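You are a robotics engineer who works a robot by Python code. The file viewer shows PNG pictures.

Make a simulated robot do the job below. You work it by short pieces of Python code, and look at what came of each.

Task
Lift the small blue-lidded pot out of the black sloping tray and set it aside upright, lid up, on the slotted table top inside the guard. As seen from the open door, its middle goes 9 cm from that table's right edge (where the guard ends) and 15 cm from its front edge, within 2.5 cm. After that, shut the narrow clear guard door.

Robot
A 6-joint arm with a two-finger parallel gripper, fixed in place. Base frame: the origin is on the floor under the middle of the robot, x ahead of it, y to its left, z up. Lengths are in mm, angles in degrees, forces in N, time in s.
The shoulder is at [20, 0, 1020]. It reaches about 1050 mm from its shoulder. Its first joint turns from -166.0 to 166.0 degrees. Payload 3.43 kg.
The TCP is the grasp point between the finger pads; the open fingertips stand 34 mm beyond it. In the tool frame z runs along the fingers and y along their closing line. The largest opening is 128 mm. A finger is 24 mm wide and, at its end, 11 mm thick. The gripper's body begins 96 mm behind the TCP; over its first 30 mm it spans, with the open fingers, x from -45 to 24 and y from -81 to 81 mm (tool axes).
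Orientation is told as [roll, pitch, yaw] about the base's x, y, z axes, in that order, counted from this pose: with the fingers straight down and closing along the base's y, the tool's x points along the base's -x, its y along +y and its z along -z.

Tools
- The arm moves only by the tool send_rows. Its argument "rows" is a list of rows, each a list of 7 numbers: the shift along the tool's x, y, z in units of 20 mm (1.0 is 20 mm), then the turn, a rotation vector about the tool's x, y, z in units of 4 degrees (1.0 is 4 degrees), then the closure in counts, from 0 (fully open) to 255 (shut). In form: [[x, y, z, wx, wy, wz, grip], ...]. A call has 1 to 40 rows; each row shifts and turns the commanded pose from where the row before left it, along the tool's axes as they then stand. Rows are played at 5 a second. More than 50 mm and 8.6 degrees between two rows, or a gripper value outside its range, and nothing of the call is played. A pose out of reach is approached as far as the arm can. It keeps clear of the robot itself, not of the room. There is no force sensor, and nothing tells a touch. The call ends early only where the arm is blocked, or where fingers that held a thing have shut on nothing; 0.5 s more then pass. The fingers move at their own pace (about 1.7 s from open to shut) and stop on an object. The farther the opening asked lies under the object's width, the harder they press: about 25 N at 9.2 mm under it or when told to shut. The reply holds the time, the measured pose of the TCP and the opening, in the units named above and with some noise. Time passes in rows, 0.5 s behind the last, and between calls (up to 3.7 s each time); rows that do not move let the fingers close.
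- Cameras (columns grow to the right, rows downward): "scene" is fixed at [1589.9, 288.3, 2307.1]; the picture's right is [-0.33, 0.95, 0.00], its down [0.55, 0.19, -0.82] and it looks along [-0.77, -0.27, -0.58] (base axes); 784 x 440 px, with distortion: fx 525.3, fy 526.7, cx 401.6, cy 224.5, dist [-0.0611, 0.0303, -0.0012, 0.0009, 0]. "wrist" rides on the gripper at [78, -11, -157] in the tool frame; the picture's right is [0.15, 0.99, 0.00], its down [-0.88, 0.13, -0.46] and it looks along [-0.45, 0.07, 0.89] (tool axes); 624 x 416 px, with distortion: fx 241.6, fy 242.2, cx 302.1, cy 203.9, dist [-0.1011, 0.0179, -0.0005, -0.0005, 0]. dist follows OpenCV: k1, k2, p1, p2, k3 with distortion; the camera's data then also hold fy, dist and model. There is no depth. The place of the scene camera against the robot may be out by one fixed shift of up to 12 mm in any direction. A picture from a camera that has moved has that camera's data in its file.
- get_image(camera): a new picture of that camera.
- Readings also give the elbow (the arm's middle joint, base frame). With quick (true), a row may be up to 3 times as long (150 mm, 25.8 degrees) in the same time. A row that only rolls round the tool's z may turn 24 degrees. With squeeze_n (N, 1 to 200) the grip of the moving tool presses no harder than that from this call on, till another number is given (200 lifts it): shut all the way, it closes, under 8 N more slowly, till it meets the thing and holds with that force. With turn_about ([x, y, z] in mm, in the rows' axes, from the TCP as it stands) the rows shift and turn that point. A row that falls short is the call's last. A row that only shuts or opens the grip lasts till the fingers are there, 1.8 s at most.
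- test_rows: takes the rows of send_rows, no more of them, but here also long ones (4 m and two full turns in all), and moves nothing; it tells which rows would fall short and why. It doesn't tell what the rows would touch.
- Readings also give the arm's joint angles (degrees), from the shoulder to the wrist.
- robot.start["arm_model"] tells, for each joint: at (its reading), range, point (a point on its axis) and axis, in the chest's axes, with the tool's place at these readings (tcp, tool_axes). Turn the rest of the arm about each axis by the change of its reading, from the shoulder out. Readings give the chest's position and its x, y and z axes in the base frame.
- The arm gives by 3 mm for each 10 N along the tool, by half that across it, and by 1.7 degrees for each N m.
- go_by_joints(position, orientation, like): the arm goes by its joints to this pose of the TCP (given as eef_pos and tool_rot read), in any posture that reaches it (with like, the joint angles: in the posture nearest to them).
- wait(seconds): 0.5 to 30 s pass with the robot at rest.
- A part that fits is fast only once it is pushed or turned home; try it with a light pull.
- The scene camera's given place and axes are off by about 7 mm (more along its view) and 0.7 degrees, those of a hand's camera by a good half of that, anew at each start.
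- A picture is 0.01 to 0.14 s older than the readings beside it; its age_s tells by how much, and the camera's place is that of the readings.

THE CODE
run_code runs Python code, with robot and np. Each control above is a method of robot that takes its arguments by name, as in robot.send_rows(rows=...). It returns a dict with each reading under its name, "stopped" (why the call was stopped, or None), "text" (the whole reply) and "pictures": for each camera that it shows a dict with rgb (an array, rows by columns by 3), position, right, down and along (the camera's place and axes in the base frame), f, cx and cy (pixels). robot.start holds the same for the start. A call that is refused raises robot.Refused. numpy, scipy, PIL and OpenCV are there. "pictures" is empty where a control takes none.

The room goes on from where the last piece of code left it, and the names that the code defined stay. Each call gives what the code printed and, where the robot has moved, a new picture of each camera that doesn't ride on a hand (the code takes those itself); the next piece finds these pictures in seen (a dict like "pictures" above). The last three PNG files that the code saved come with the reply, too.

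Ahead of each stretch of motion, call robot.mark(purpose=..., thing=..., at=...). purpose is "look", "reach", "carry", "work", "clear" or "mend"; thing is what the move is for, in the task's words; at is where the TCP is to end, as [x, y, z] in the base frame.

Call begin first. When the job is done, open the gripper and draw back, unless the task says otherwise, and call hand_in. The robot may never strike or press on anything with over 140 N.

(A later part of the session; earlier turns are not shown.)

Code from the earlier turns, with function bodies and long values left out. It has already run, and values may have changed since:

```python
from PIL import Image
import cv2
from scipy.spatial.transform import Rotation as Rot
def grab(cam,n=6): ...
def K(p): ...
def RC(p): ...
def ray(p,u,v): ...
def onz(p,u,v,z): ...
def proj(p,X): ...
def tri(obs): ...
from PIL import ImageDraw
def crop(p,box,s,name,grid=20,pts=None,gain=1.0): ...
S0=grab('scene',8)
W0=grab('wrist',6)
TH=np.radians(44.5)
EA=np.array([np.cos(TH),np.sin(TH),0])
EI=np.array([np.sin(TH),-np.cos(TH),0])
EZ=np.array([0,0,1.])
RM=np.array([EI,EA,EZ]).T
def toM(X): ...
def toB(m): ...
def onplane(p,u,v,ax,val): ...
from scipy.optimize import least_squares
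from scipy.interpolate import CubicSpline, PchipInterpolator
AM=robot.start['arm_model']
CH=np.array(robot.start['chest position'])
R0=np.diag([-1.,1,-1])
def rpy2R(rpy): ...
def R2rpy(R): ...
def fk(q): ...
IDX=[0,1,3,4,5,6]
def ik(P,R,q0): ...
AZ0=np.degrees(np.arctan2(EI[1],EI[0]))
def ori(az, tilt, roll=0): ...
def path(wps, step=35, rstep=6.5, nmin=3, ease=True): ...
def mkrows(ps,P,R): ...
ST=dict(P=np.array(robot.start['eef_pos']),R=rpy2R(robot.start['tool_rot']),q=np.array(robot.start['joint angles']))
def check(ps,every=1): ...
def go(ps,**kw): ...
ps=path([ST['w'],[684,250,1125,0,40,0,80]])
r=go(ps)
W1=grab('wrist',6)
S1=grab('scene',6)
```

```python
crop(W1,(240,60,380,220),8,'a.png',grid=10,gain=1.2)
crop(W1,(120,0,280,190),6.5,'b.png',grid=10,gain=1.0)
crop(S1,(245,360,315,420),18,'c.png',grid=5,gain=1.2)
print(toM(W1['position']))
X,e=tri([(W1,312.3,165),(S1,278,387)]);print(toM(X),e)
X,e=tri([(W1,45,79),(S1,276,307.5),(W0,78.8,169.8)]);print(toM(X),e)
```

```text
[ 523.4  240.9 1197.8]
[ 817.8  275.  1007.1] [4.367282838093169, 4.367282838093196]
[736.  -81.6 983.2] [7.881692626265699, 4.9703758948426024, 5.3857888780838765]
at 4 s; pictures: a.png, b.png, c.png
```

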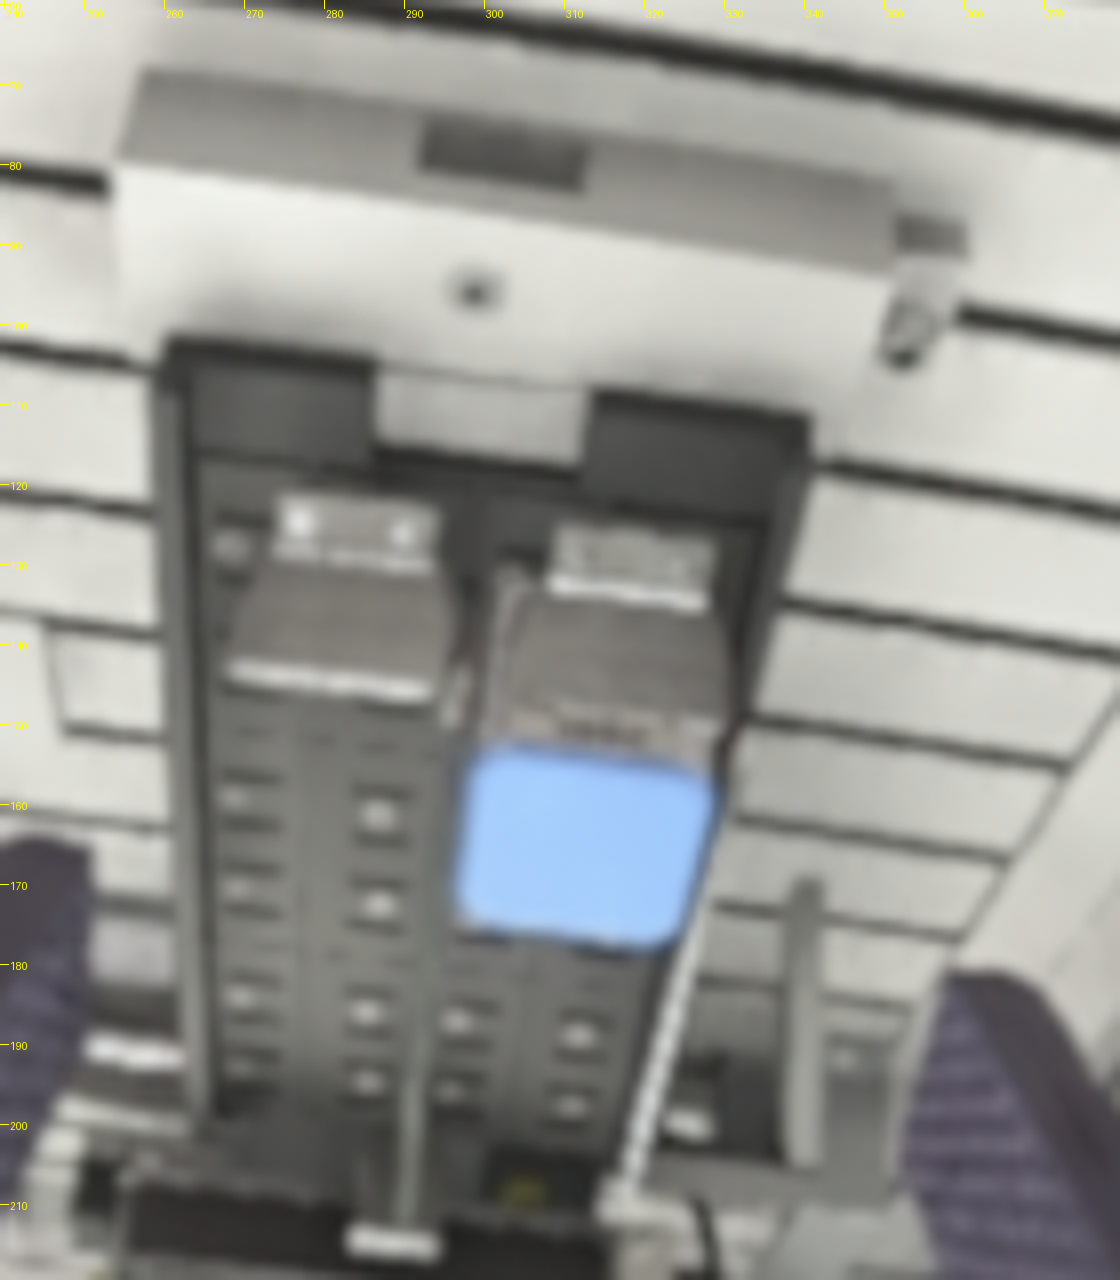

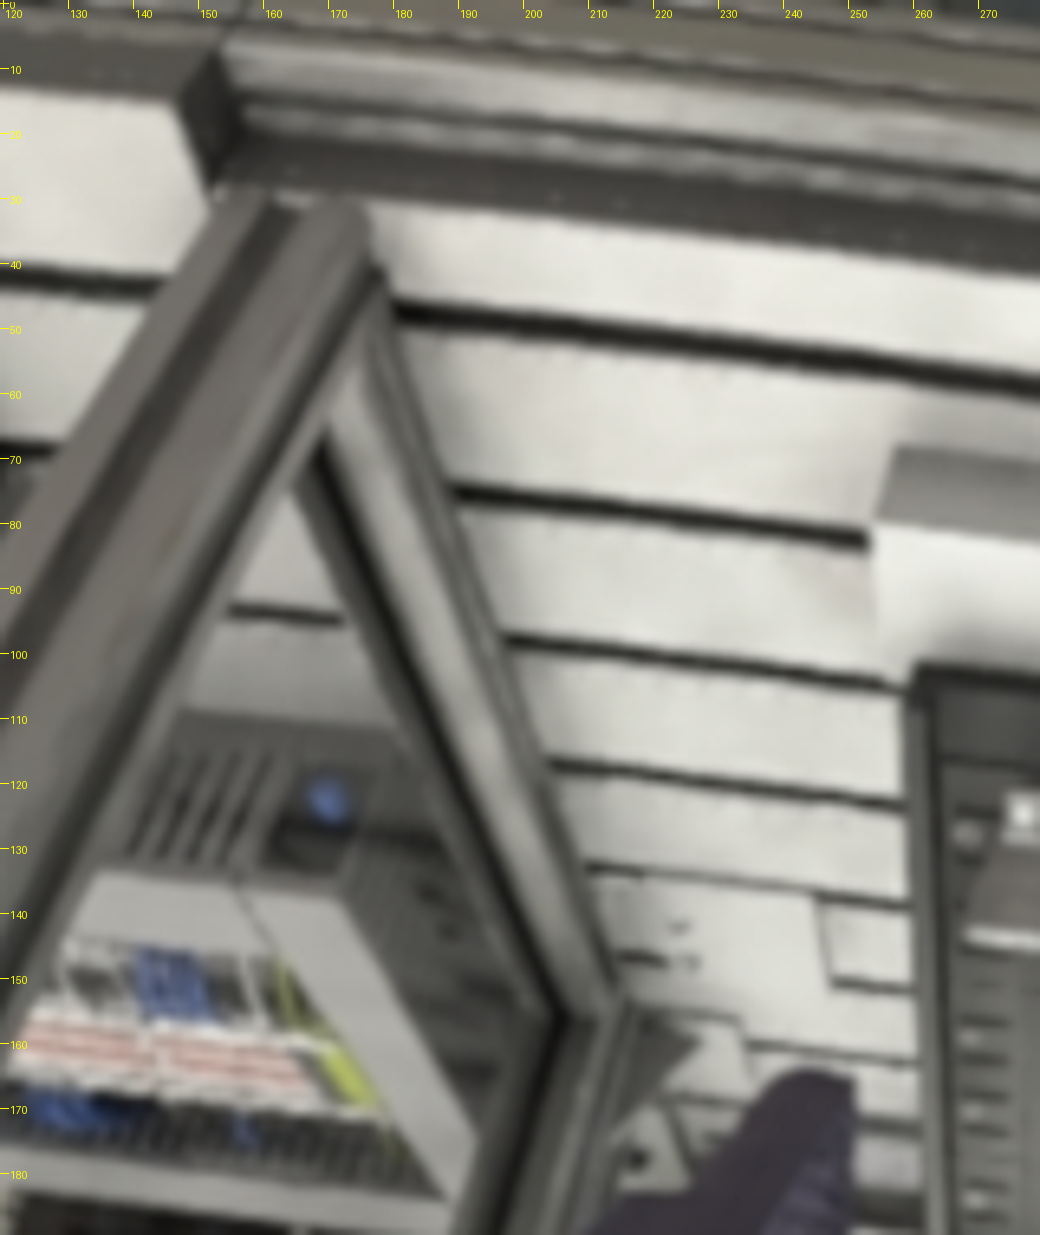

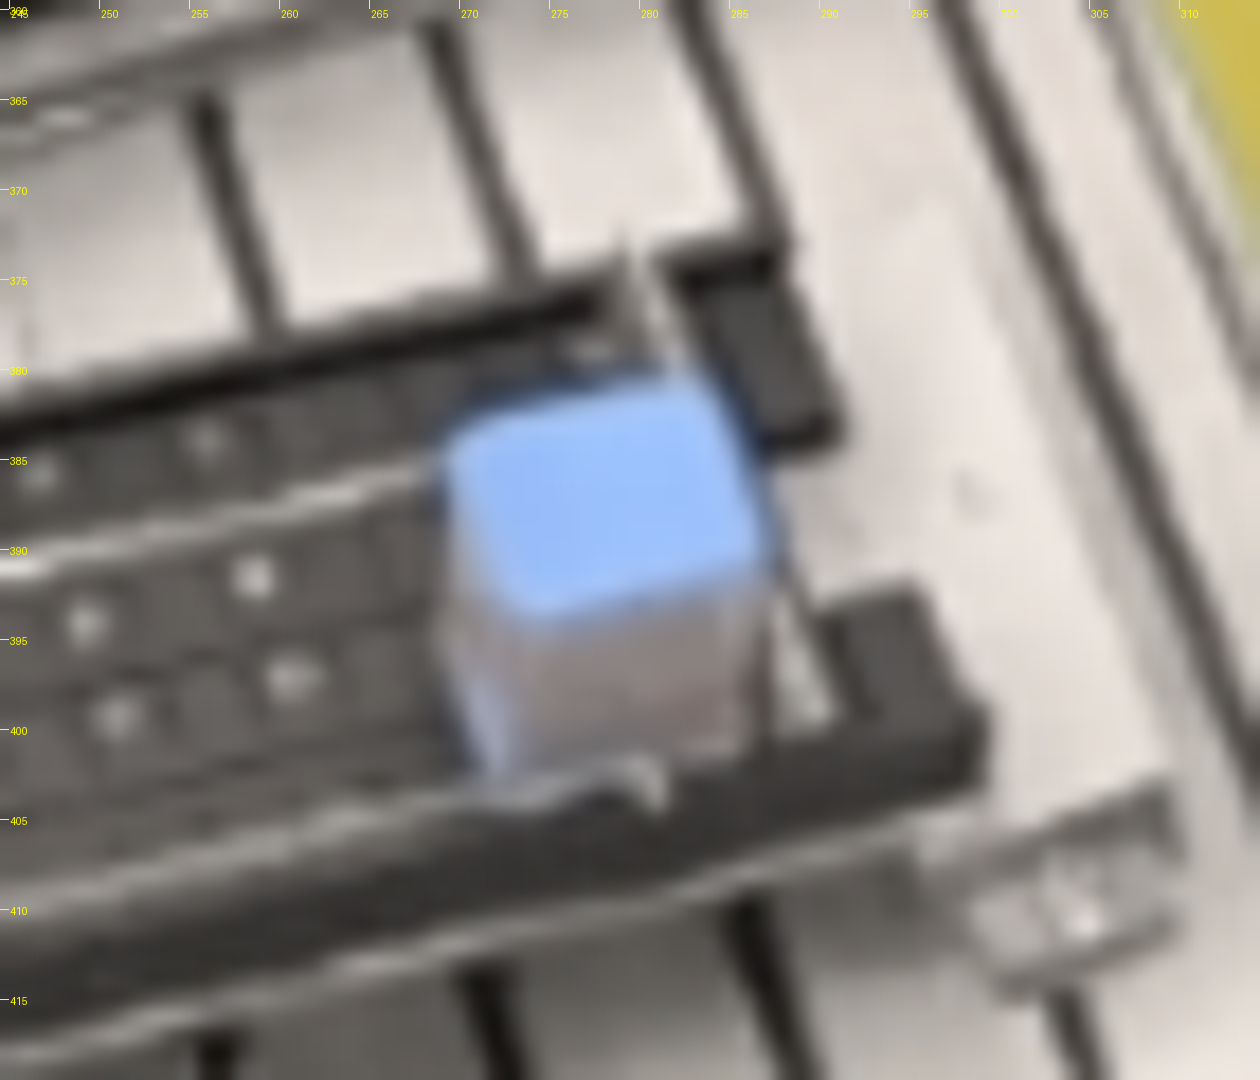

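```python
VIEWS={'S':S0,'W0':W0,'W1':W1}
def corr(p,x):
    q=dict(p);R=RC(p); U,_,Vt=np.linalg.svd(R);R=U@Vt
    R2=Rot.from_rotvec(np.radians(x[3:6])).as_matrix()@R
    q['position']=p['position']+R.T@x[:3];q['right'],q['down'],q['along']=R2;return q
PTS={
'estop':dict(W1=(45,79),S=(276,307.5),W0=(78.8,169.8)),
'bluething':dict(W1=(170,122.7),W0=(106.5,222),S=(253.5,348)),
'screw':dict(W1=(298.7,96),S=(298.4,386.8)),
'screw2':dict(W1=(353,100.5),S=(304,409.5)),
'L3a':dict(W1=(296.5,187),S=(235.8,396.8)),'L3b':dict(W1=(311.7,188.8),S=(237.7,402.4)),
'L4a':dict(W1=(296,196),S=(226,399.5)),'L4b':dict(W1=(311,197.7),S=(227.8,404.7)),
'R1':dict(W1=(269,159),S=(256,384)),'R2':dict(W1=(269,170.4),S=(246.5,385.8)),'R3':dict(W1=(269.6,184),S=(233.5,388.8)),'R4':dict(W1=(269.6,192.8),S=(223.7,391)),
'lid':dict(W1=(312.2,165.8),S=(278,387)),
'blkA':dict(W1=(286.3,105),S=(290.7,382.3)),'blkB':dict(W1=(313.5,108.5),S=(295.3,391.7)),
'plateL':dict(W1=(254.2,79.3),S=(297,370.3)),
'corner':dict(W1=(152,28),W0=(156.5,192)),
}
SL={'W1':[(0,182,47.5),(0,230,53),(0,275,58.5),(0,330,67),(0,378,75.3),(1,191,75.3),(1,251,82.5),(1,361,99),(1,378,102),(2,199,98),(2,252,104.4),(2,344,118),(2,378,123.3),(3,206,117),(3,256,123.3),(3,339,135),(3,378,141.3),(4,211,133),(4,257,138.8),(4,335,149.5),(4,371,155.3),(5,333,162),(5,363,166.7)],
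'S':[(0,294,352),(0,325,429),(0,297.5,360),(1,281.5,356),(1,311,434),(1,287,371),(2,268.7,361.5),(2,296,438),(2,285.8,410.5),(3,255.8,365.5),(3,279.5,439),(3,271,413.5),(4,242,369.5),(4,262.5,439)]}
KNOWN=[('S',[310.3,-121.1-69.5,1247.6],(395.5,247.3)),('S',[310.3,-121.1+69.5,1247.6],(436.7,256.2))]
def BA():
    names=list(PTS)
    X0=[tri([(VIEWS[k],*uv) for k,uv in PTS[n].items()])[0] for n in names]
    def cams(x): return {k:corr(p,x[:6] if k=='S' else x[6:12]) for k,p in VIEWS.items()}
    def f(x):
        C=cams(x);res=[x[:3]/[7,7,10],x[3:6]/.5,x[6:9]/3,x[9:12]/.3]
        z0,i0,pitch,th=x[12:16]
        ei=np.array([np.sin(np.radians(th)),-np.cos(np.radians(th)),0])
        for k,L in SL.items():
            for n,u,v in L:
                X=onz(C[k],u,v,z0);Xp=X-ei*(X@ei-i0-pitch*n)
                d=proj(C[k],Xp)[0]-(u,v);res.append([np.linalg.norm(d)*np.sign(X@ei-i0-pitch*n)/.6])
        for k,X,uv in KNOWN: res.append((proj(C[k],X)[0]-uv)/.7)
        for j,n in enumerate(names):
            for k,uv in PTS[n].items(): res.append((proj(C[k],x[16+3*j:19+3*j])[0]-uv)/.7)
        return np.concatenate(res)
    s=least_squares(f,np.r_[np.zeros(12),900,720,45,44.5,np.ravel(X0)],loss='soft_l1')
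    x=s.x;sd=np.sqrt(np.diag(np.linalg.inv(s.jac.T@s.jac)))
    with np.printoptions(precision=2): print('cost',s.cost,'scene',x[:6],'wrist',x[6:12],'table',x[12:16],'sd',sd[12:16])
    for j,n in enumerate(names): print(n,toM(x[16+3*j:19+3*j]),sd[16+3*j:19+3*j])
    return x,cams(x)
XB,C=BA()
z0=XB[12]
for n,(u,v) in dict(corner=(152,28),e1=(180,30),e2=(275,41.5),rail1=(179.5,47.5),rail2=(204,117),rail3=(214,147),pl1=(257.5,68),pl2=(351,82),br1=(218,134),br2=(245,137),br3=(247.5,151),label=(428,69)).items(): print(n,onplane(C['W1'],u,v,2,z0))
```

```text
cost 48.718879177911425 scene [-1.84  3.17 -2.14 -0.11  0.54  0.17] wrist [-0.78 -0.2  -2.79  0.03  0.29  0.08] table [905.23 737.37  45.06  44.96] sd [4.47 2.19 0.37 0.26]
estop [749.2 -94.7 975.1] [2.2 3.7 4.3]
bluething [863.5  19.4 934. ] [2.1 4.2 4.9]
screw [769.5 236.9 931. ] [2.9 3.8 5.2]
screw2 [775.4 316.8 916. ] [2.8 3.4 4.6]
L3a [956.7 253.7 980.1] [4.4 4.9 5.1]
L3b [956.4 284.5 979.8] [5.5 5.3 5.5]
L4a [985.1 255.7 987.1] [4.3 4.8 5. ]
L4b [985.1 287.5 986.5] [5.1 5.1 5.2]
R1 [889.7 198.7 964.5] [2.8 4.1 4.6]
R2 [918.2 199.2 971.2] [2.8 4.1 4.5]
R3 [957.1 201.1 979.6] [2.9 4.3 4.5]
R4 [985.9 201.7 985.5] [3.  4.4 4.6]
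lid [ 832.   270.7 1002.6] [2.9 3.5 4.1]
blkA [784.7 220.2 937. ] [2.5 3.6 4.7]
blkB [782.3 260.  937.9] [2.5 3.3 4.4]
plateL [752.9 174.7 930.5] [2.2 3.4 4.8]
corner [712.9  41.3 904.8] [2.3 5.6 7. ]
corner [713.2  41.1 905.2]
e1 [712.2  78.1 905.2]
e2 [711.9 198.5 905.2]
rail1 [737.1  69.4 905.2]
rail2 [872.3  69.9 905.2]
rail3 [965.3  68.  905.2]
pl1 [754.5 174.5 905.2]
pl2 [753.1 307.1 905.2]
br1 [917.7  86.6 905.2]
br2 [916.  140.8 905.2]
br3 [963.9 141.3 905.2]
label [710.3 399.4 905.2]
at 4 s; pictures: none, as the robot has not moved
```

```python
for j,n in enumerate(PTS):
    print(n,{k:proj(C[k],XB[16+3*j:19+3*j])[0]-uv for k,uv in PTS[n].items()})
for k,X,uv in KNOWN: print(proj(C[k],X)[0]-uv)
ei=np.array([np.sin(np.radians(XB[15])),-np.cos(np.radians(XB[15])),0])
for k,L in SL.items(): print(k,np.array([onz(C[k],u,v,z0)@ei-XB[13]-XB[14]*n for n,u,v in L]))
def ortho(p,zf,name,ir=(680,1020),ar=(0,460),s=3,marks=()):
    I,A=np.meshgrid(np.arange(ir[1],ir[0],-1/s),np.arange(ar[1],ar[0],-1/s),indexing='ij')
    Z=zf(I) if callable(zf) else np.full_like(I,zf)
    uv=proj(p,toB(np.c_[I.ravel(),A.ravel(),Z.ravel()])).reshape(*I.shape,2).astype(np.float32)
    im=Image.fromarray(cv2.remap(p['rgb'],uv[...,0],uv[...,1],cv2.INTER_CUBIC));d=ImageDraw.Draw(im)
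    for i in range(-(-ir[0]//20)*20,ir[1],20): y=(ir[1]-i)*s;d.line([(0,y),(10,y)],fill='red');d.text((12,y-5),str(i),fill='red')
    for a in range(-(-ar[0]//20)*20,ar[1],20): x=(ar[1]-a)*s;d.line([(x,0),(x,10)],fill='red');d.text((x-8,12),str(a),fill='red')
    for i,a,r in marks: x=(ar[1]-a)*s;y=(ir[1]-i)*s;d.ellipse([x-r*s,y-r*s,x+r*s,y+r*s],outline='magenta')
    im.save(name)
ortho(C['W1'],z0,'a.png',marks=[(862,131,25)]); ortho(C['S'],z0,'b.png',marks=[(862,131,25)])
ortho(C['W1'],lambda I:1002.6+.218*(I-832),'c.png',ir=(780,890),ar=(210,330),s=8)
```

```text
estop {'W1': array([-0.1,  0.3]), 'S': array([-0.1,  0.2]), 'W0': array([ 0.3, -0.3])}
bluething {'W1': array([0.1, 0. ]), 'W0': array([ 0.2, -0.1]), 'S': array([-0.3, -0.5])}
screw {'W1': array([ 0.3, -0.2]), 'S': array([-1. , -0.6])}
screw2 {'W1': array([ 0.2, -0.1]), 'S': array([-0.6, -0.3])}
L3a {'W1': array([-0.6,  0.4]), 'S': array([0.8, 4.4])}
L3b {'W1': array([-0.7,  0.4]), 'S': array([1. , 6.8])}
L4a {'W1': array([-0.7,  0.4]), 'S': array([0.7, 4.1])}
L4b {'W1': array([-0.8,  0.4]), 'S': array([0.9, 7.4])}
R1 {'W1': array([ 0.3, -0.2]), 'S': array([-0.4, -0.7])}
R2 {'W1': array([ 0.3, -0.2]), 'S': array([-0.3, -0.6])}
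R3 {'W1': array([ 0.3, -0.2]), 'S': array([-0.3, -0.6])}
R4 {'W1': array([ 0.4, -0.2]), 'S': array([-0.3, -0.7])}
lid {'W1': array([ 0.2, -0.1]), 'S': array([-0.4, -0.4])}
blkA {'W1': array([-0.2,  0.1]), 'S': array([0.4, 0.4])}
blkB {'W1': array([ 0., -0.]), 'S': array([-0., -0.])}
plateL {'W1': array([-0.,  0.]), 'S': array([0.1, 0.1])}
corner {'W1': array([ 0.1, -0.5]), 'W0': array([-4.7,  0.6])}
[0.4 0.1]
[-0.3 -0.1]
W1 [-0.1  0.4 -0.   0.2 -0.1 -0.2  0.1  0.   0.1 -0.4 -0.5  0.2 -0.5 -0.4
 -0.2 -0.3  0.1  0.3  0.2 -0.2  1.1 -0.1  1.3]
S [ 0.7  1.  -0.2 -0.2 -0.6  0.1  0.8 -1.2  0.4 -0.2 -0.8  0.   0.9  0. ]
at 4 s; pictures: a.png, b.png, c.png
```

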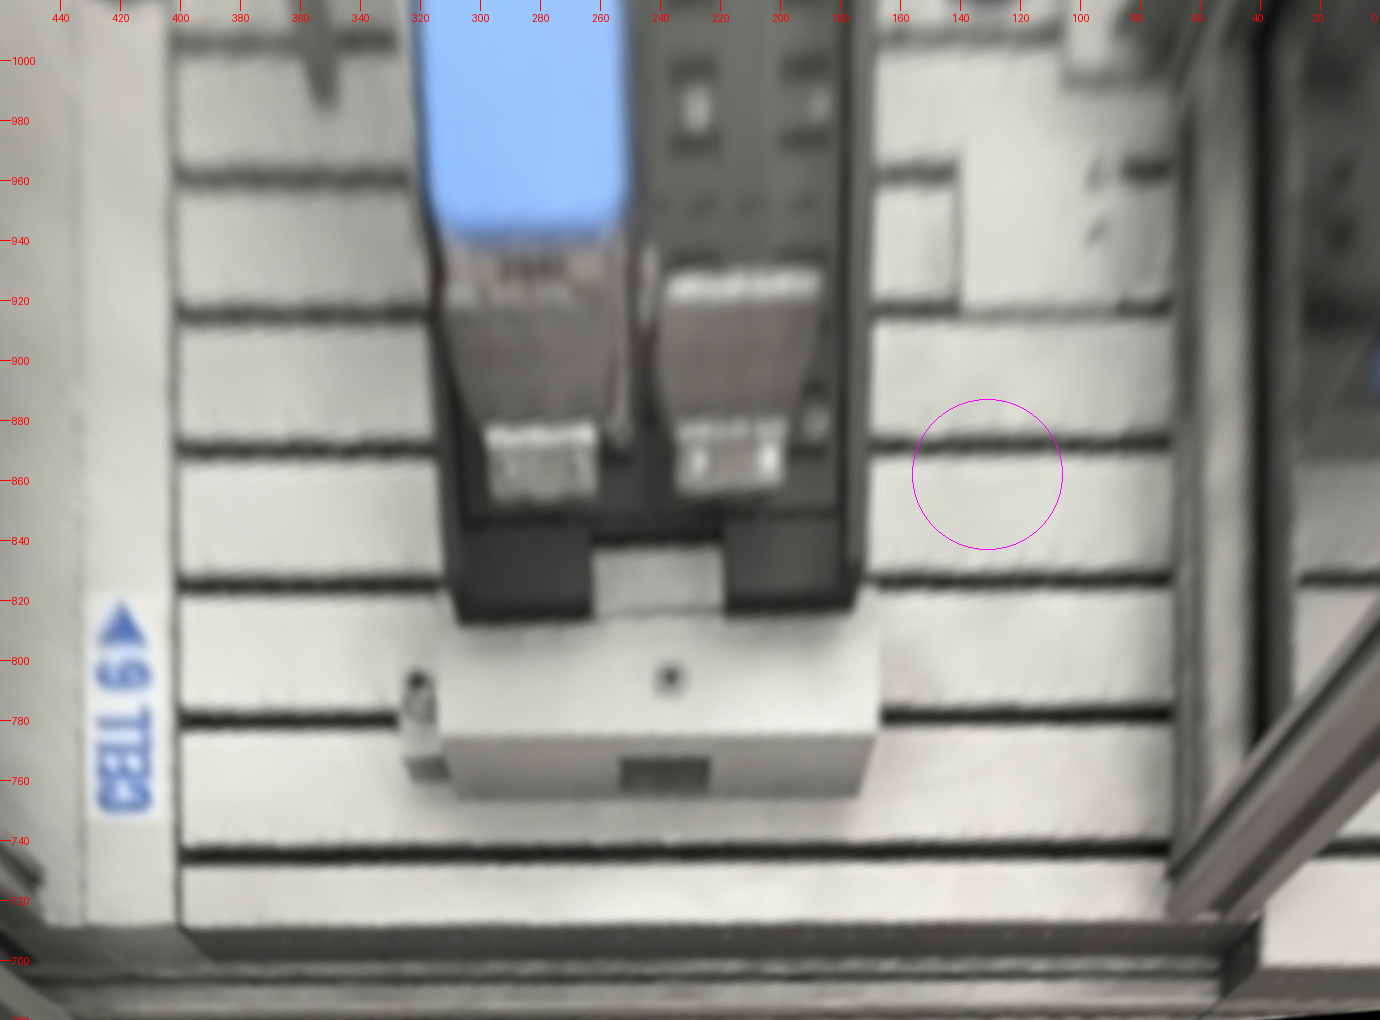

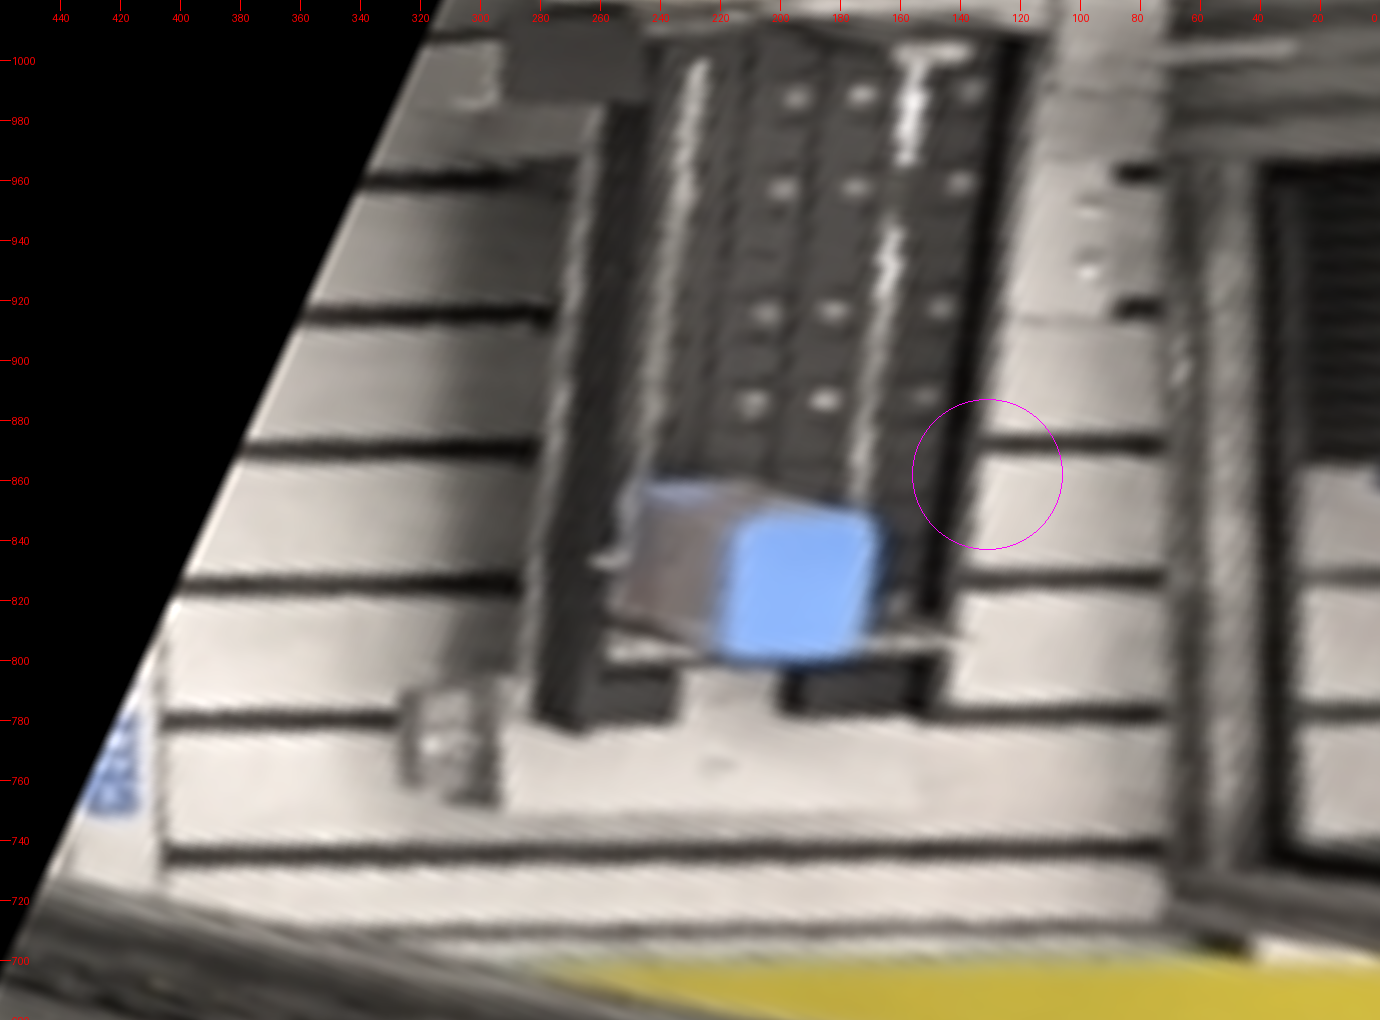

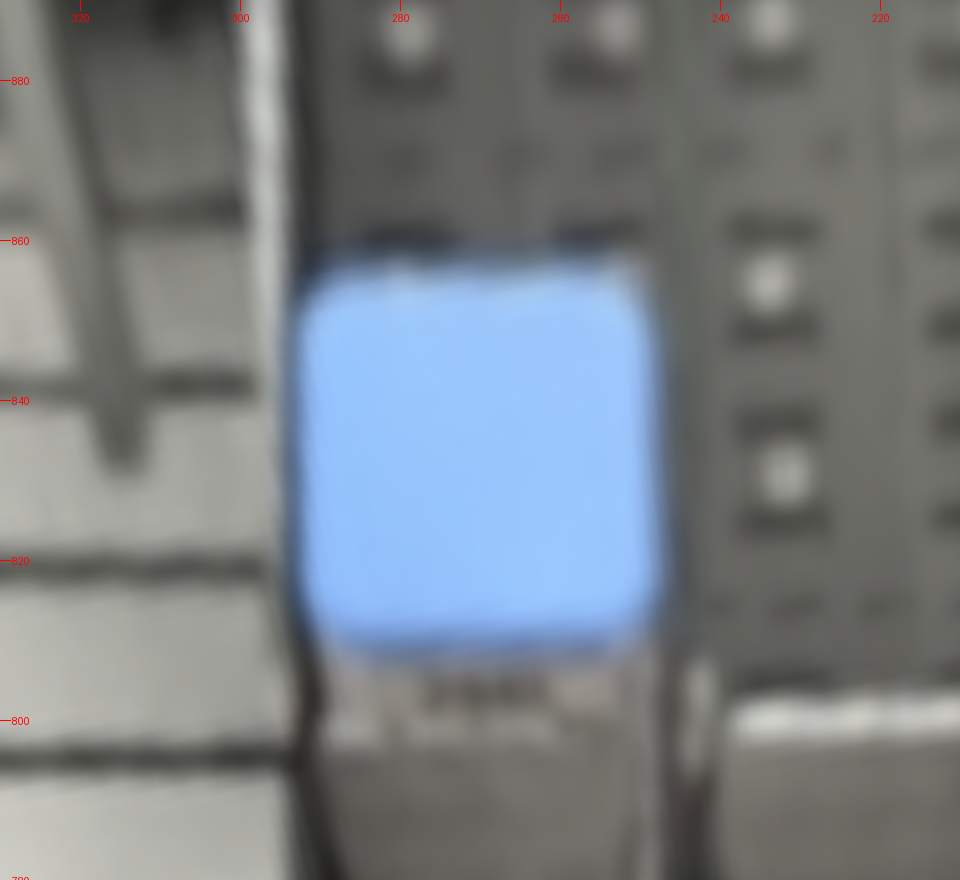

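```python
for n in ('L3a','L3b','L4a','L4b','corner'): PTS.pop(n)
PTS.update({'M1':dict(W1=(286.7,161.2),S=(258.6,391.6)),'M2':dict(W1=(286.7,172.5),S=(249.2,394.1)),'M3':dict(W1=(285.3,186),S=(235.8,396.8)),'M4':dict(W1=(285.3,194.7),S=(226,399.5)),
'L3':dict(W1=(296.5,187),S=(237.7,402.4)),'L4':dict(W1=(296,196),S=(227.8,404.7)),'corner2':dict(W1=(146.3,15.5),W0=(153.5,188))})
XB,C=BA(); z0=XB[12]
def line_tri(pa,uv,pb,l):
    n=np.cross(ray(pb,*l[0]),ray(pb,*l[1]));d=ray(pa,*uv)
    return toM(pa['position']+d*((pb['position']-pa['position'])@n)/(d@n))
print('divider',[line_tri(C['W1'],uv,C['S'],[(222,396),(263,387)]) for uv in [(290,211),(291.5,187),(294.5,152)]])
print('left white',[line_tri(C['W1'],uv,C['S'],[(226,414),(265,405)]) for uv in [(317.5,208),(326,178),(330,160)]])
print('right wall',[line_tri(C['W1'],uv,C['S'],[(218,388),(287,372.5)]) for uv in [(263,198),(260,150),(258.5,108)]])
print('T',tri([(C['W1'],288.5,215),(C['S'],220.5,395)]),toM(tri([(C['W1'],288.5,215),(C['S'],220.5,395)])[0]))
X,e=tri([(C['W1'],267.5,143.5),(C['S'],279.2,372.5)]);print('stop top right',toM(X),e)
crop(W1,(280,115,345,190),16,'a.png',grid=5,gain=1.2)
crop(S1,(205,365,305,425),14,'b.png',grid=5,gain=1.5)
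```

```text
cost 5.544858670265532 scene [-2.21 -2.58  0.07  0.1   0.51  0.01] wrist [-1.11  0.11 -2.37 -0.12  0.19  0.13] table [903.8  738.07  45.06  45.01] sd [4.47 2.06 0.36 0.25]
estop [749.2 -94.2 974.8] [2.1 3.5 4.3]
bluething [863.1  19.7 933.4] [2.  4.  4.9]
screw [768.9 236.9 931. ] [2.5 3.4 4.8]
screw2 [774.8 316.6 915.9] [2.6 3.1 4.5]
R1 [889.5 198.6 964.1] [2.5 3.7 4.4]
R2 [918.1 199.2 970.8] [2.5 3.8 4.4]
R3 [957.  201.  979.2] [2.6 4.  4.4]
R4 [985.8 201.6 985.1] [2.7 4.1 4.4]
lid [ 831.6  270.6 1002.4] [2.6 3.3 4. ]
blkA [784.3 220.2 936.8] [2.9 3.9 5.3]
blkB [781.9 259.9 937.7] [2.5 3.3 4.5]
plateL [752.7 174.6 930.2] [2.2 3.5 5. ]
M1 [888.7 230.3 964. ] [2.6 3.6 4.4]
M2 [917.2 232.6 970.4] [2.7 3.7 4.4]
M3 [956.4 232.9 979.1] [2.7 3.9 4.4]
M4 [985.1 235.  984.8] [2.8 4.  4.4]
L3 [955.  255.3 978.7] [2.8 3.8 4.4]
L4 [983.3 257.4 985.6] [2.9 3.9 4.4]
corner2 [701.9  35.8 898.3] [2.2 3.8 5.9]
divider [array([ 984.6,  248.8, 1020.3]), array([ 912.5,  244.7, 1001.7]), array([831.4, 241.5, 982.4])]
left white [array([ 983.7,  304.9, 1006.1]), array([891.2, 303. , 985.6]), array([850.2, 300.8, 974.7])]
right wall [array([1003.7,  187.8,  991.2]), array([868.2, 183.1, 962.4]), array([786.8, 182. , 947.1])]
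T (array([ 873.2, -536.3, 1025.7]), [0.0221482948355595, 0.022148294835415788]) [ 994.6  246.9 1025.7]
stop top right [813.5 201.9 985.4] [1.6487769323679584, 1.648776932367904]
at 4 s; pictures: a.png, b.png
```

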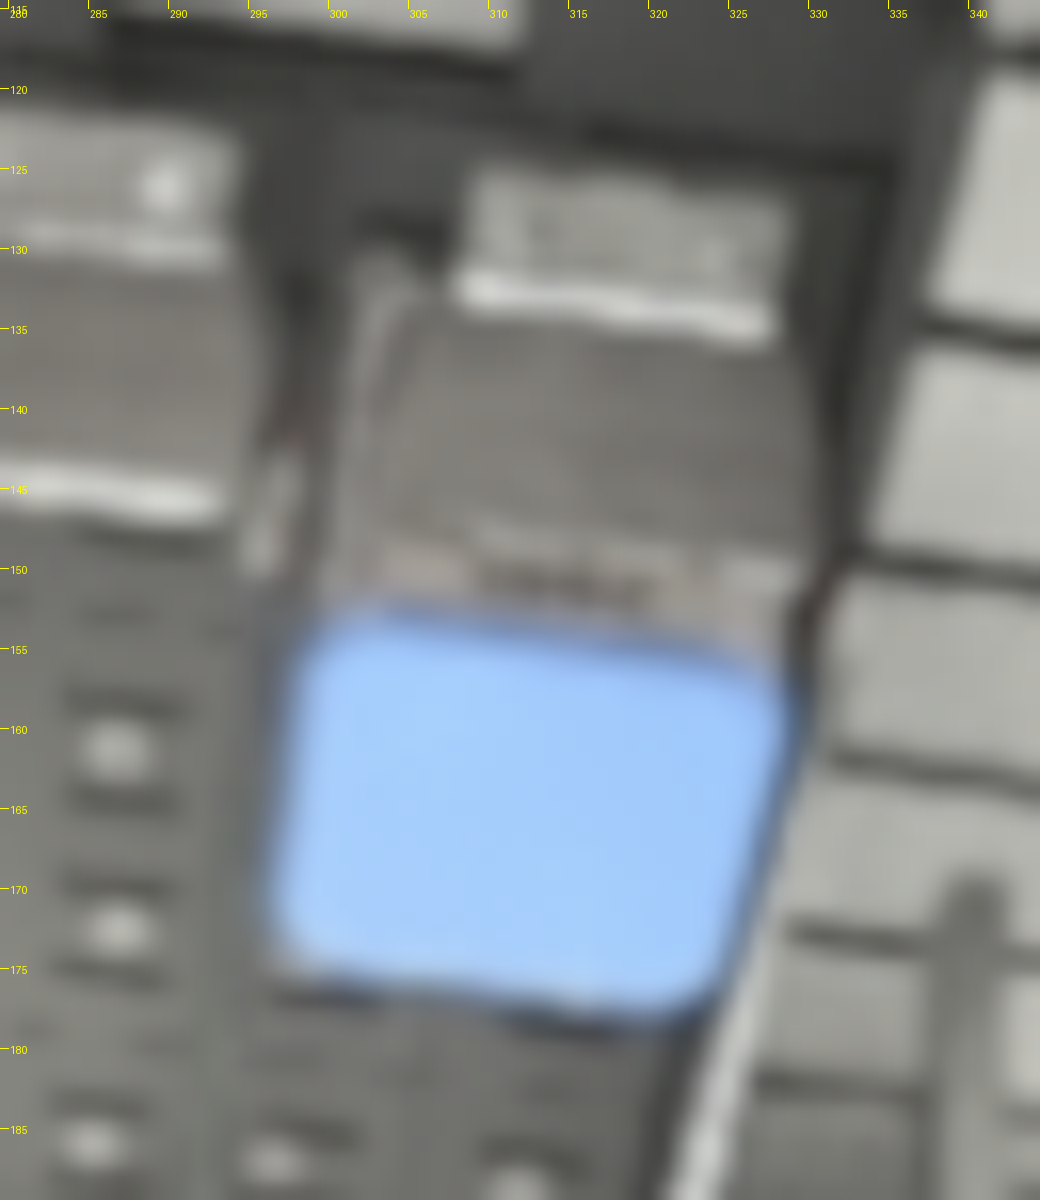

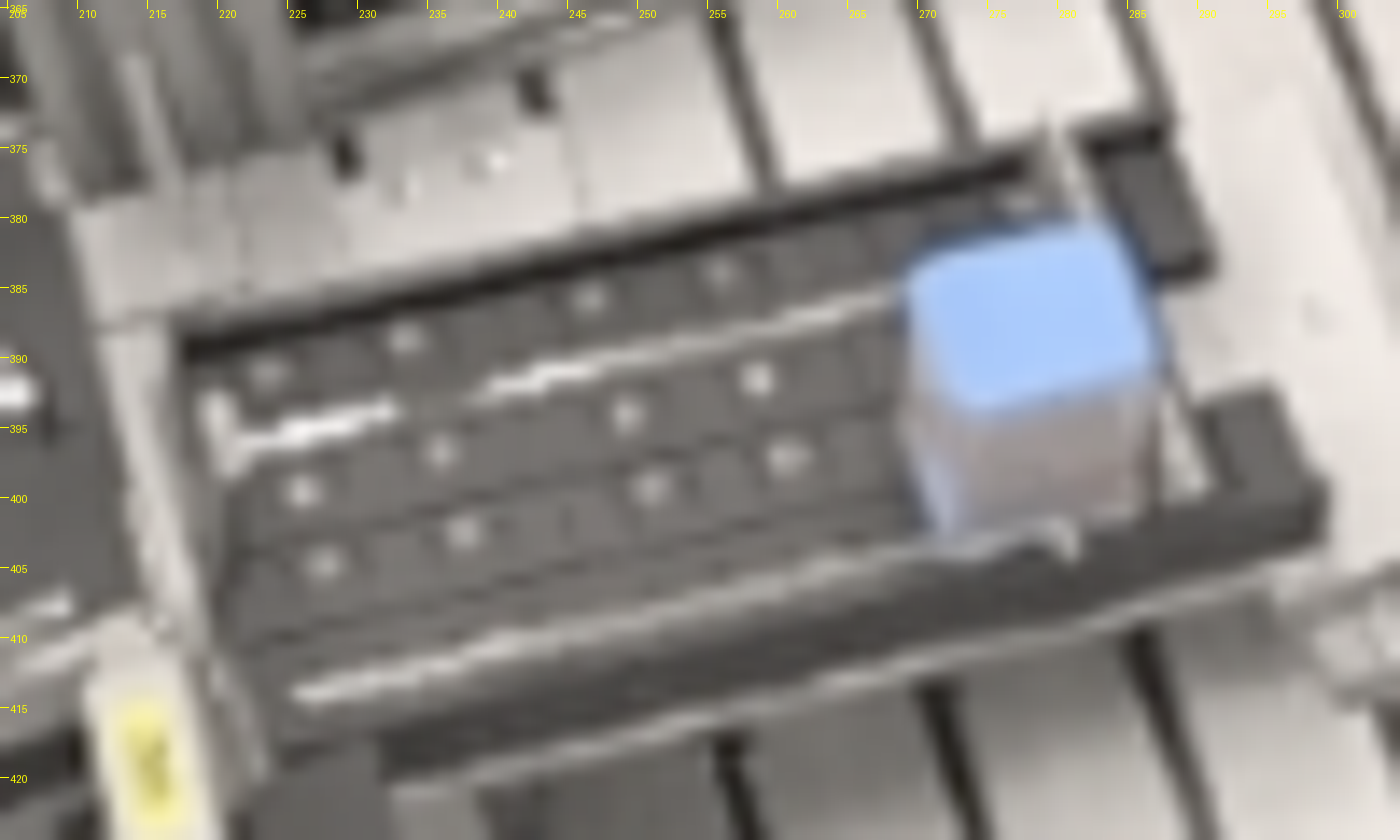

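```python
# machine axes at 45.0 degrees from here on
TH=np.radians(45.0)
EA=np.array([np.cos(TH),np.sin(TH),0]); EI=np.array([np.sin(TH),-np.cos(TH),0]); RM=np.array([EI,EA,EZ]).T
old=AZ0; AZ0=np.degrees(np.arctan2(EI[1],EI[0]))
ST['w'][:3]=toM(ST['P']); ST['w'][3]+=old-AZ0
print(ST['w'],np.abs(ori(*ST['w'][3:6])-ST['R']).max())
Pm=np.array(r['eef_pos']);Rm=rpy2R(r['tool_rot'])
def tool_pt(p,u,v,ax,val,P=Pm,R=Rm):
    o=R.T@(p['position']-P);d=R.T@ray(p,u,v);return o+d*(val-o[ax])/d[ax]
print('cam in tool',Rm.T@(W1['position']-Pm))
for uv in [(125,250),(485,291),(82,289),(520,334)]: print('body',tool_pt(C['W1'],*uv,0,24))
Y,Z=np.meshgrid(np.arange(-100,100,.2),np.arange(50,-110,-.2))
uv=proj(C['W1'],Pm+np.c_[np.full(Y.size,12),Y.ravel(),Z.ravel()]@Rm.T).reshape(*Y.shape,2).astype(np.float32)
im=Image.fromarray(cv2.remap((255*(W1['rgb']/255.)**.7).astype(np.uint8),uv[...,0],uv[...,1],cv2.INTER_CUBIC));d=ImageDraw.Draw(im)
for y in range(-90,100,10): d.line([((y+100)*5,0),((y+100)*5,10)],fill='red');d.text(((y+100)*5-6,12),str(y),fill='red')
for z in range(-100,50,10): d.line([(0,(50-z)*5),(10,(50-z)*5)],fill='red');d.text((12,(50-z)*5-5),str(z),fill='red')
for y in (-55,-44,44,55): d.line([((y+100)*5,80),((y+100)*5,700)],fill='yellow')
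d.line([(200,80),(800,80)],fill='yellow')
im.save('a.png')
LID=toM(XB[16+3*list(PTS).index('lid'):][:3]);print('lid',LID)
SLP=np.radians(12.3); U=np.array([np.cos(SLP),0,np.sin(SLP)]);N=np.array([-np.sin(SLP),0,np.cos(SLP)])
def grasp_pose(lid,tilt,uc=-7,dep=16):
    R=RM.T@ori(0,tilt);corner=lid+U*uc-N*dep
    return corner-R@np.array([12,0,34.])
G=grasp_pose(LID,42);zt=(RM.T@ori(0,42))[:,2];print(G)
ps=path([ST['w'],[*(G-65*zt),0,42,0,120]],step=30)
check(ps)
check([[*G,0,42,0,120],[G[0]-8,G[1],G[2]+70,0,42,0,120],[848,125,1060,-18,30,0,120],[852,124,970,-18,30,0,120]])
```

```text
[ 686.2  244.  1125.    -0.5   40.     0.    80. ] 0.0
cam in tool [  75.2  -11.1 -157.5]
body [  24.   -59.9 -103.9]
body [  24.    58.9 -104.3]
body [  24.   -61.  -120.3]
body [  24.   59. -121.]
lid [ 833.9  263.3 1002.4]
[ 816.7  263.3 1018.6]
0 [ 693.4  245.6 1120.2   -0.5   40.2    0.    83.3] q [ 20.9  19.4  86.2 -24.9  39.5  39. ] e0.0 elb [ 168.8   84.5 1382. ] wr [ 531.5  246.9 1312. ]
1 [ 708.9  249.1 1109.8   -0.4   40.5    0.    90.5] q [ 21.2  21.9  84.4 -25.3  38.6  39.1] e0.0 elb [ 182.9   89.8 1374.5] wr [ 545.9  250.1 1300.6]
2 [ 729.7  253.7 1095.9   -0.2   41.     0.   100. ] q [ 21.5  25.1  81.7 -25.7  37.5  39.2] e0.0 elb [ 201.8   96.7 1363.3] wr [ 565.   254.4 1285.4]
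3 [ 750.4  258.3 1082.1   -0.1   41.5    0.   109.5] q [ 21.9  28.5  78.7 -26.   36.6  39.2] e0.0 elb [ 220.4  103.3 1350.6] wr [ 584.2  258.7 1270.2]
4 [ 765.9  261.7 1071.7   -0.    41.8    0.   116.7] q [ 22.1  31.1  76.3 -26.2  36.1  39.2] e0.0 elb [ 234.3  108.1 1340.2] wr [ 598.5  261.9 1258.8]
5 [ 773.2  263.3 1066.9    0.    42.     0.   120. ] q [ 22.2  32.3  75.  -26.2  35.9  39.1] e0.0 elb [ 240.8  110.3 1335. ] wr [ 605.2  263.3 1253.4]
every row is in reach
0 [np.float64(816.668383271764), np.float64(263.3353950473302), np.float64(1018.5943150900061), 0, 42, 0, 120] q [ 23.7  40.5  68.3 -25.9  34.   38.1] e0.0 elb [ 282.6  120.2 1296.5] wr [ 648.7  263.3 1205.1]
1 [np.float64(808.668383271764), np.float64(263.3353950473302), np.float64(1088.5943150900061), 0, 42, 0, 120] q [ 23.4  37.2  63.8 -22.   41.2  33.3] e0.0 elb [ 267.1  115.4 1312.5] wr [ 640.7  263.3 1275.1]
2 [848, 125, 1060, -18, 30, 0, 120] q [ 33.2  49.3  42.4 -16.2  62.7  33.9] e0.0 elb [ 334.5   81.7 1249.1] wr [ 728.7  163.8 1277.4]
3 [852, 124, 970, -18, 30, 0, 120] q [ 33.4  50.9  52.3 -18.4  51.6  37.9] e0.0 elb [ 340.7   82.2 1240. ] wr [ 732.7  162.8 1187.4]
every row is in reach
at 4 s; pictures: scene, a.png
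```

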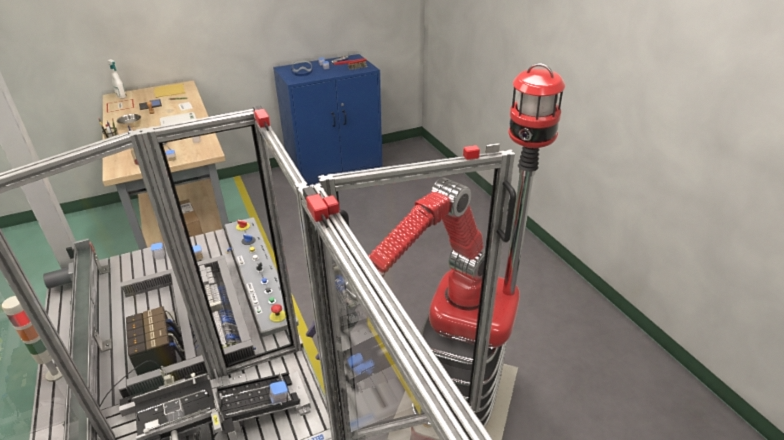

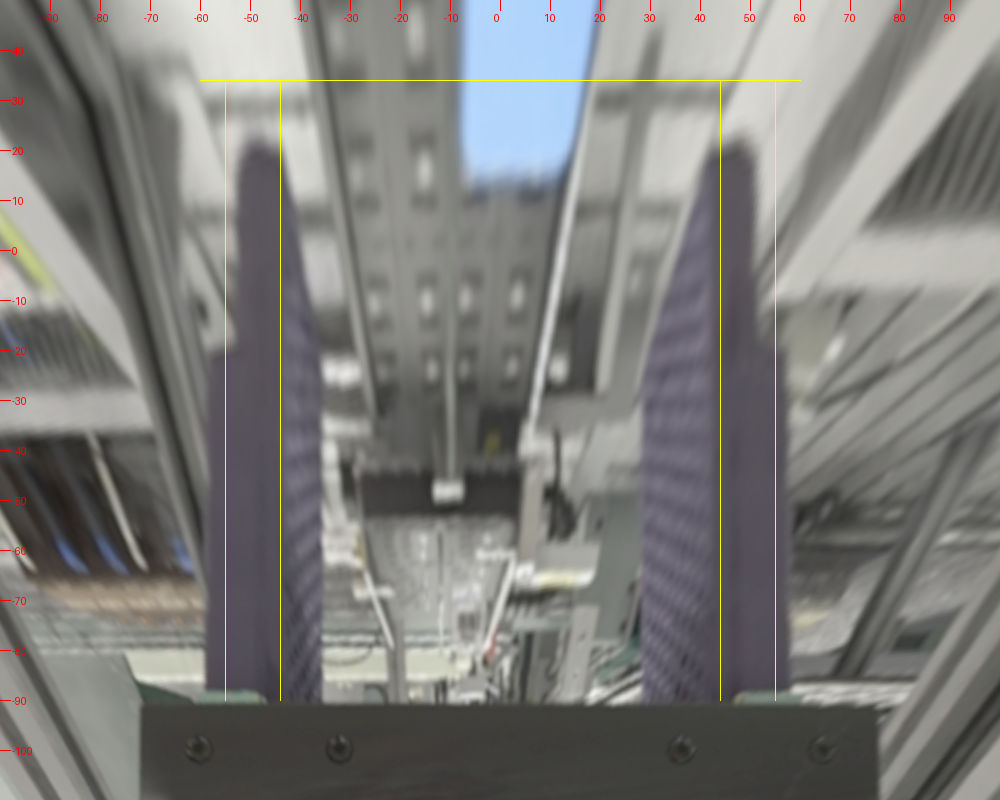

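```python
P0=np.array(robot.start['eef_pos']);R00=rpy2R([0,0,0])
print(R00.T@(W0['position']-P0))
ims=[]
for yy in (-64,64):
    X,Z=np.meshgrid(np.arange(-40,40,1/6),np.arange(60,-90,-1/6))
    uv=proj(C['W0'],P0+np.c_[X.ravel(),np.full(X.size,yy),Z.ravel()]@R00.T).reshape(*X.shape,2).astype(np.float32)
    im=Image.fromarray(cv2.remap((255*(W0['rgb']/255.)**.7).astype(np.uint8),uv[...,0],uv[...,1],cv2.INTER_CUBIC));d=ImageDraw.Draw(im)
    d.line([(28*6,900),(28*6,26*6),(52*6,26*6),(52*6,900)],fill='yellow');d.line([(0,360),(480,360)],fill='red')
    ims.append(np.array(im))
Image.fromarray(np.hstack(ims)).save('a.png')
```

```text
[  77.4  -12.7 -158.4]
at 4 s; pictures: a.png
```

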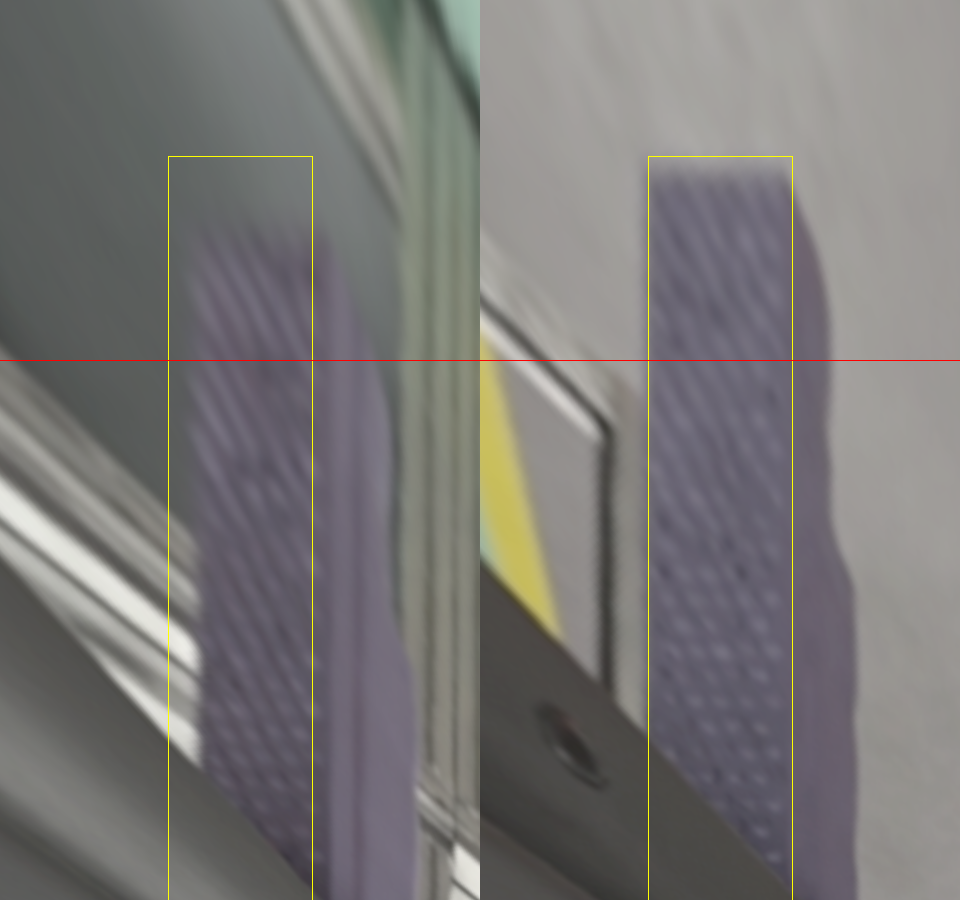

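```python
robot.mark(purpose='reach',thing='small blue-lidded pot',at=[float(v) for v in toB(G)])
r1=r; CMD={'W0':(P0,R00),'W1':(ST['P'],ST['R'])}
r2=go(ps); CMD['W2']=(ST['P'],ST['R'])
W2=grab('wrist',6); S2=grab('scene',6)
print(toM(W2['position']),ST['R'].T@(W2['position']-ST['P']))
crop(W2,(0,0,624,416),2.2,'a.png',grid=40,gain=1.2)
crop(W2,(220,50,380,230),7,'b.png',grid=10,gain=1.2)
crop(S2,(240,310,340,420),11,'c.png',grid=5,gain=1.2)
```

```text
t: 5.8
eef_pos: [733.7, -361.7, 1068.7]
tool_rot: [0.2, -42.0, -45.2]
finger_gap: 69.0
joint angles: [22.1, 32.2, 0.0, 74.8, -26.0, 36.1, 39.1]
elbow: [248.9, -93.6, 1334.3]
joints allow a turn about the tool's z of: [130.0, -210.0]
chest position: [0.3, 1.2, 1018.1]
chest axes: [[1.0, 0.0, -0.0004], [0.0, 1.0, 0.0], [0.0004, 0.0, 1.0]]
stopped None M [ 774.6  263.  1068.7] err [ 1.4 -0.3  1.8] rot err [ 0.1 -0.  -0.1]
[ 611.5  252.  1135. ] [  74.6  -11.3 -158.8]
at 6 s; pictures: scene, a.png, b.png, c.png
```

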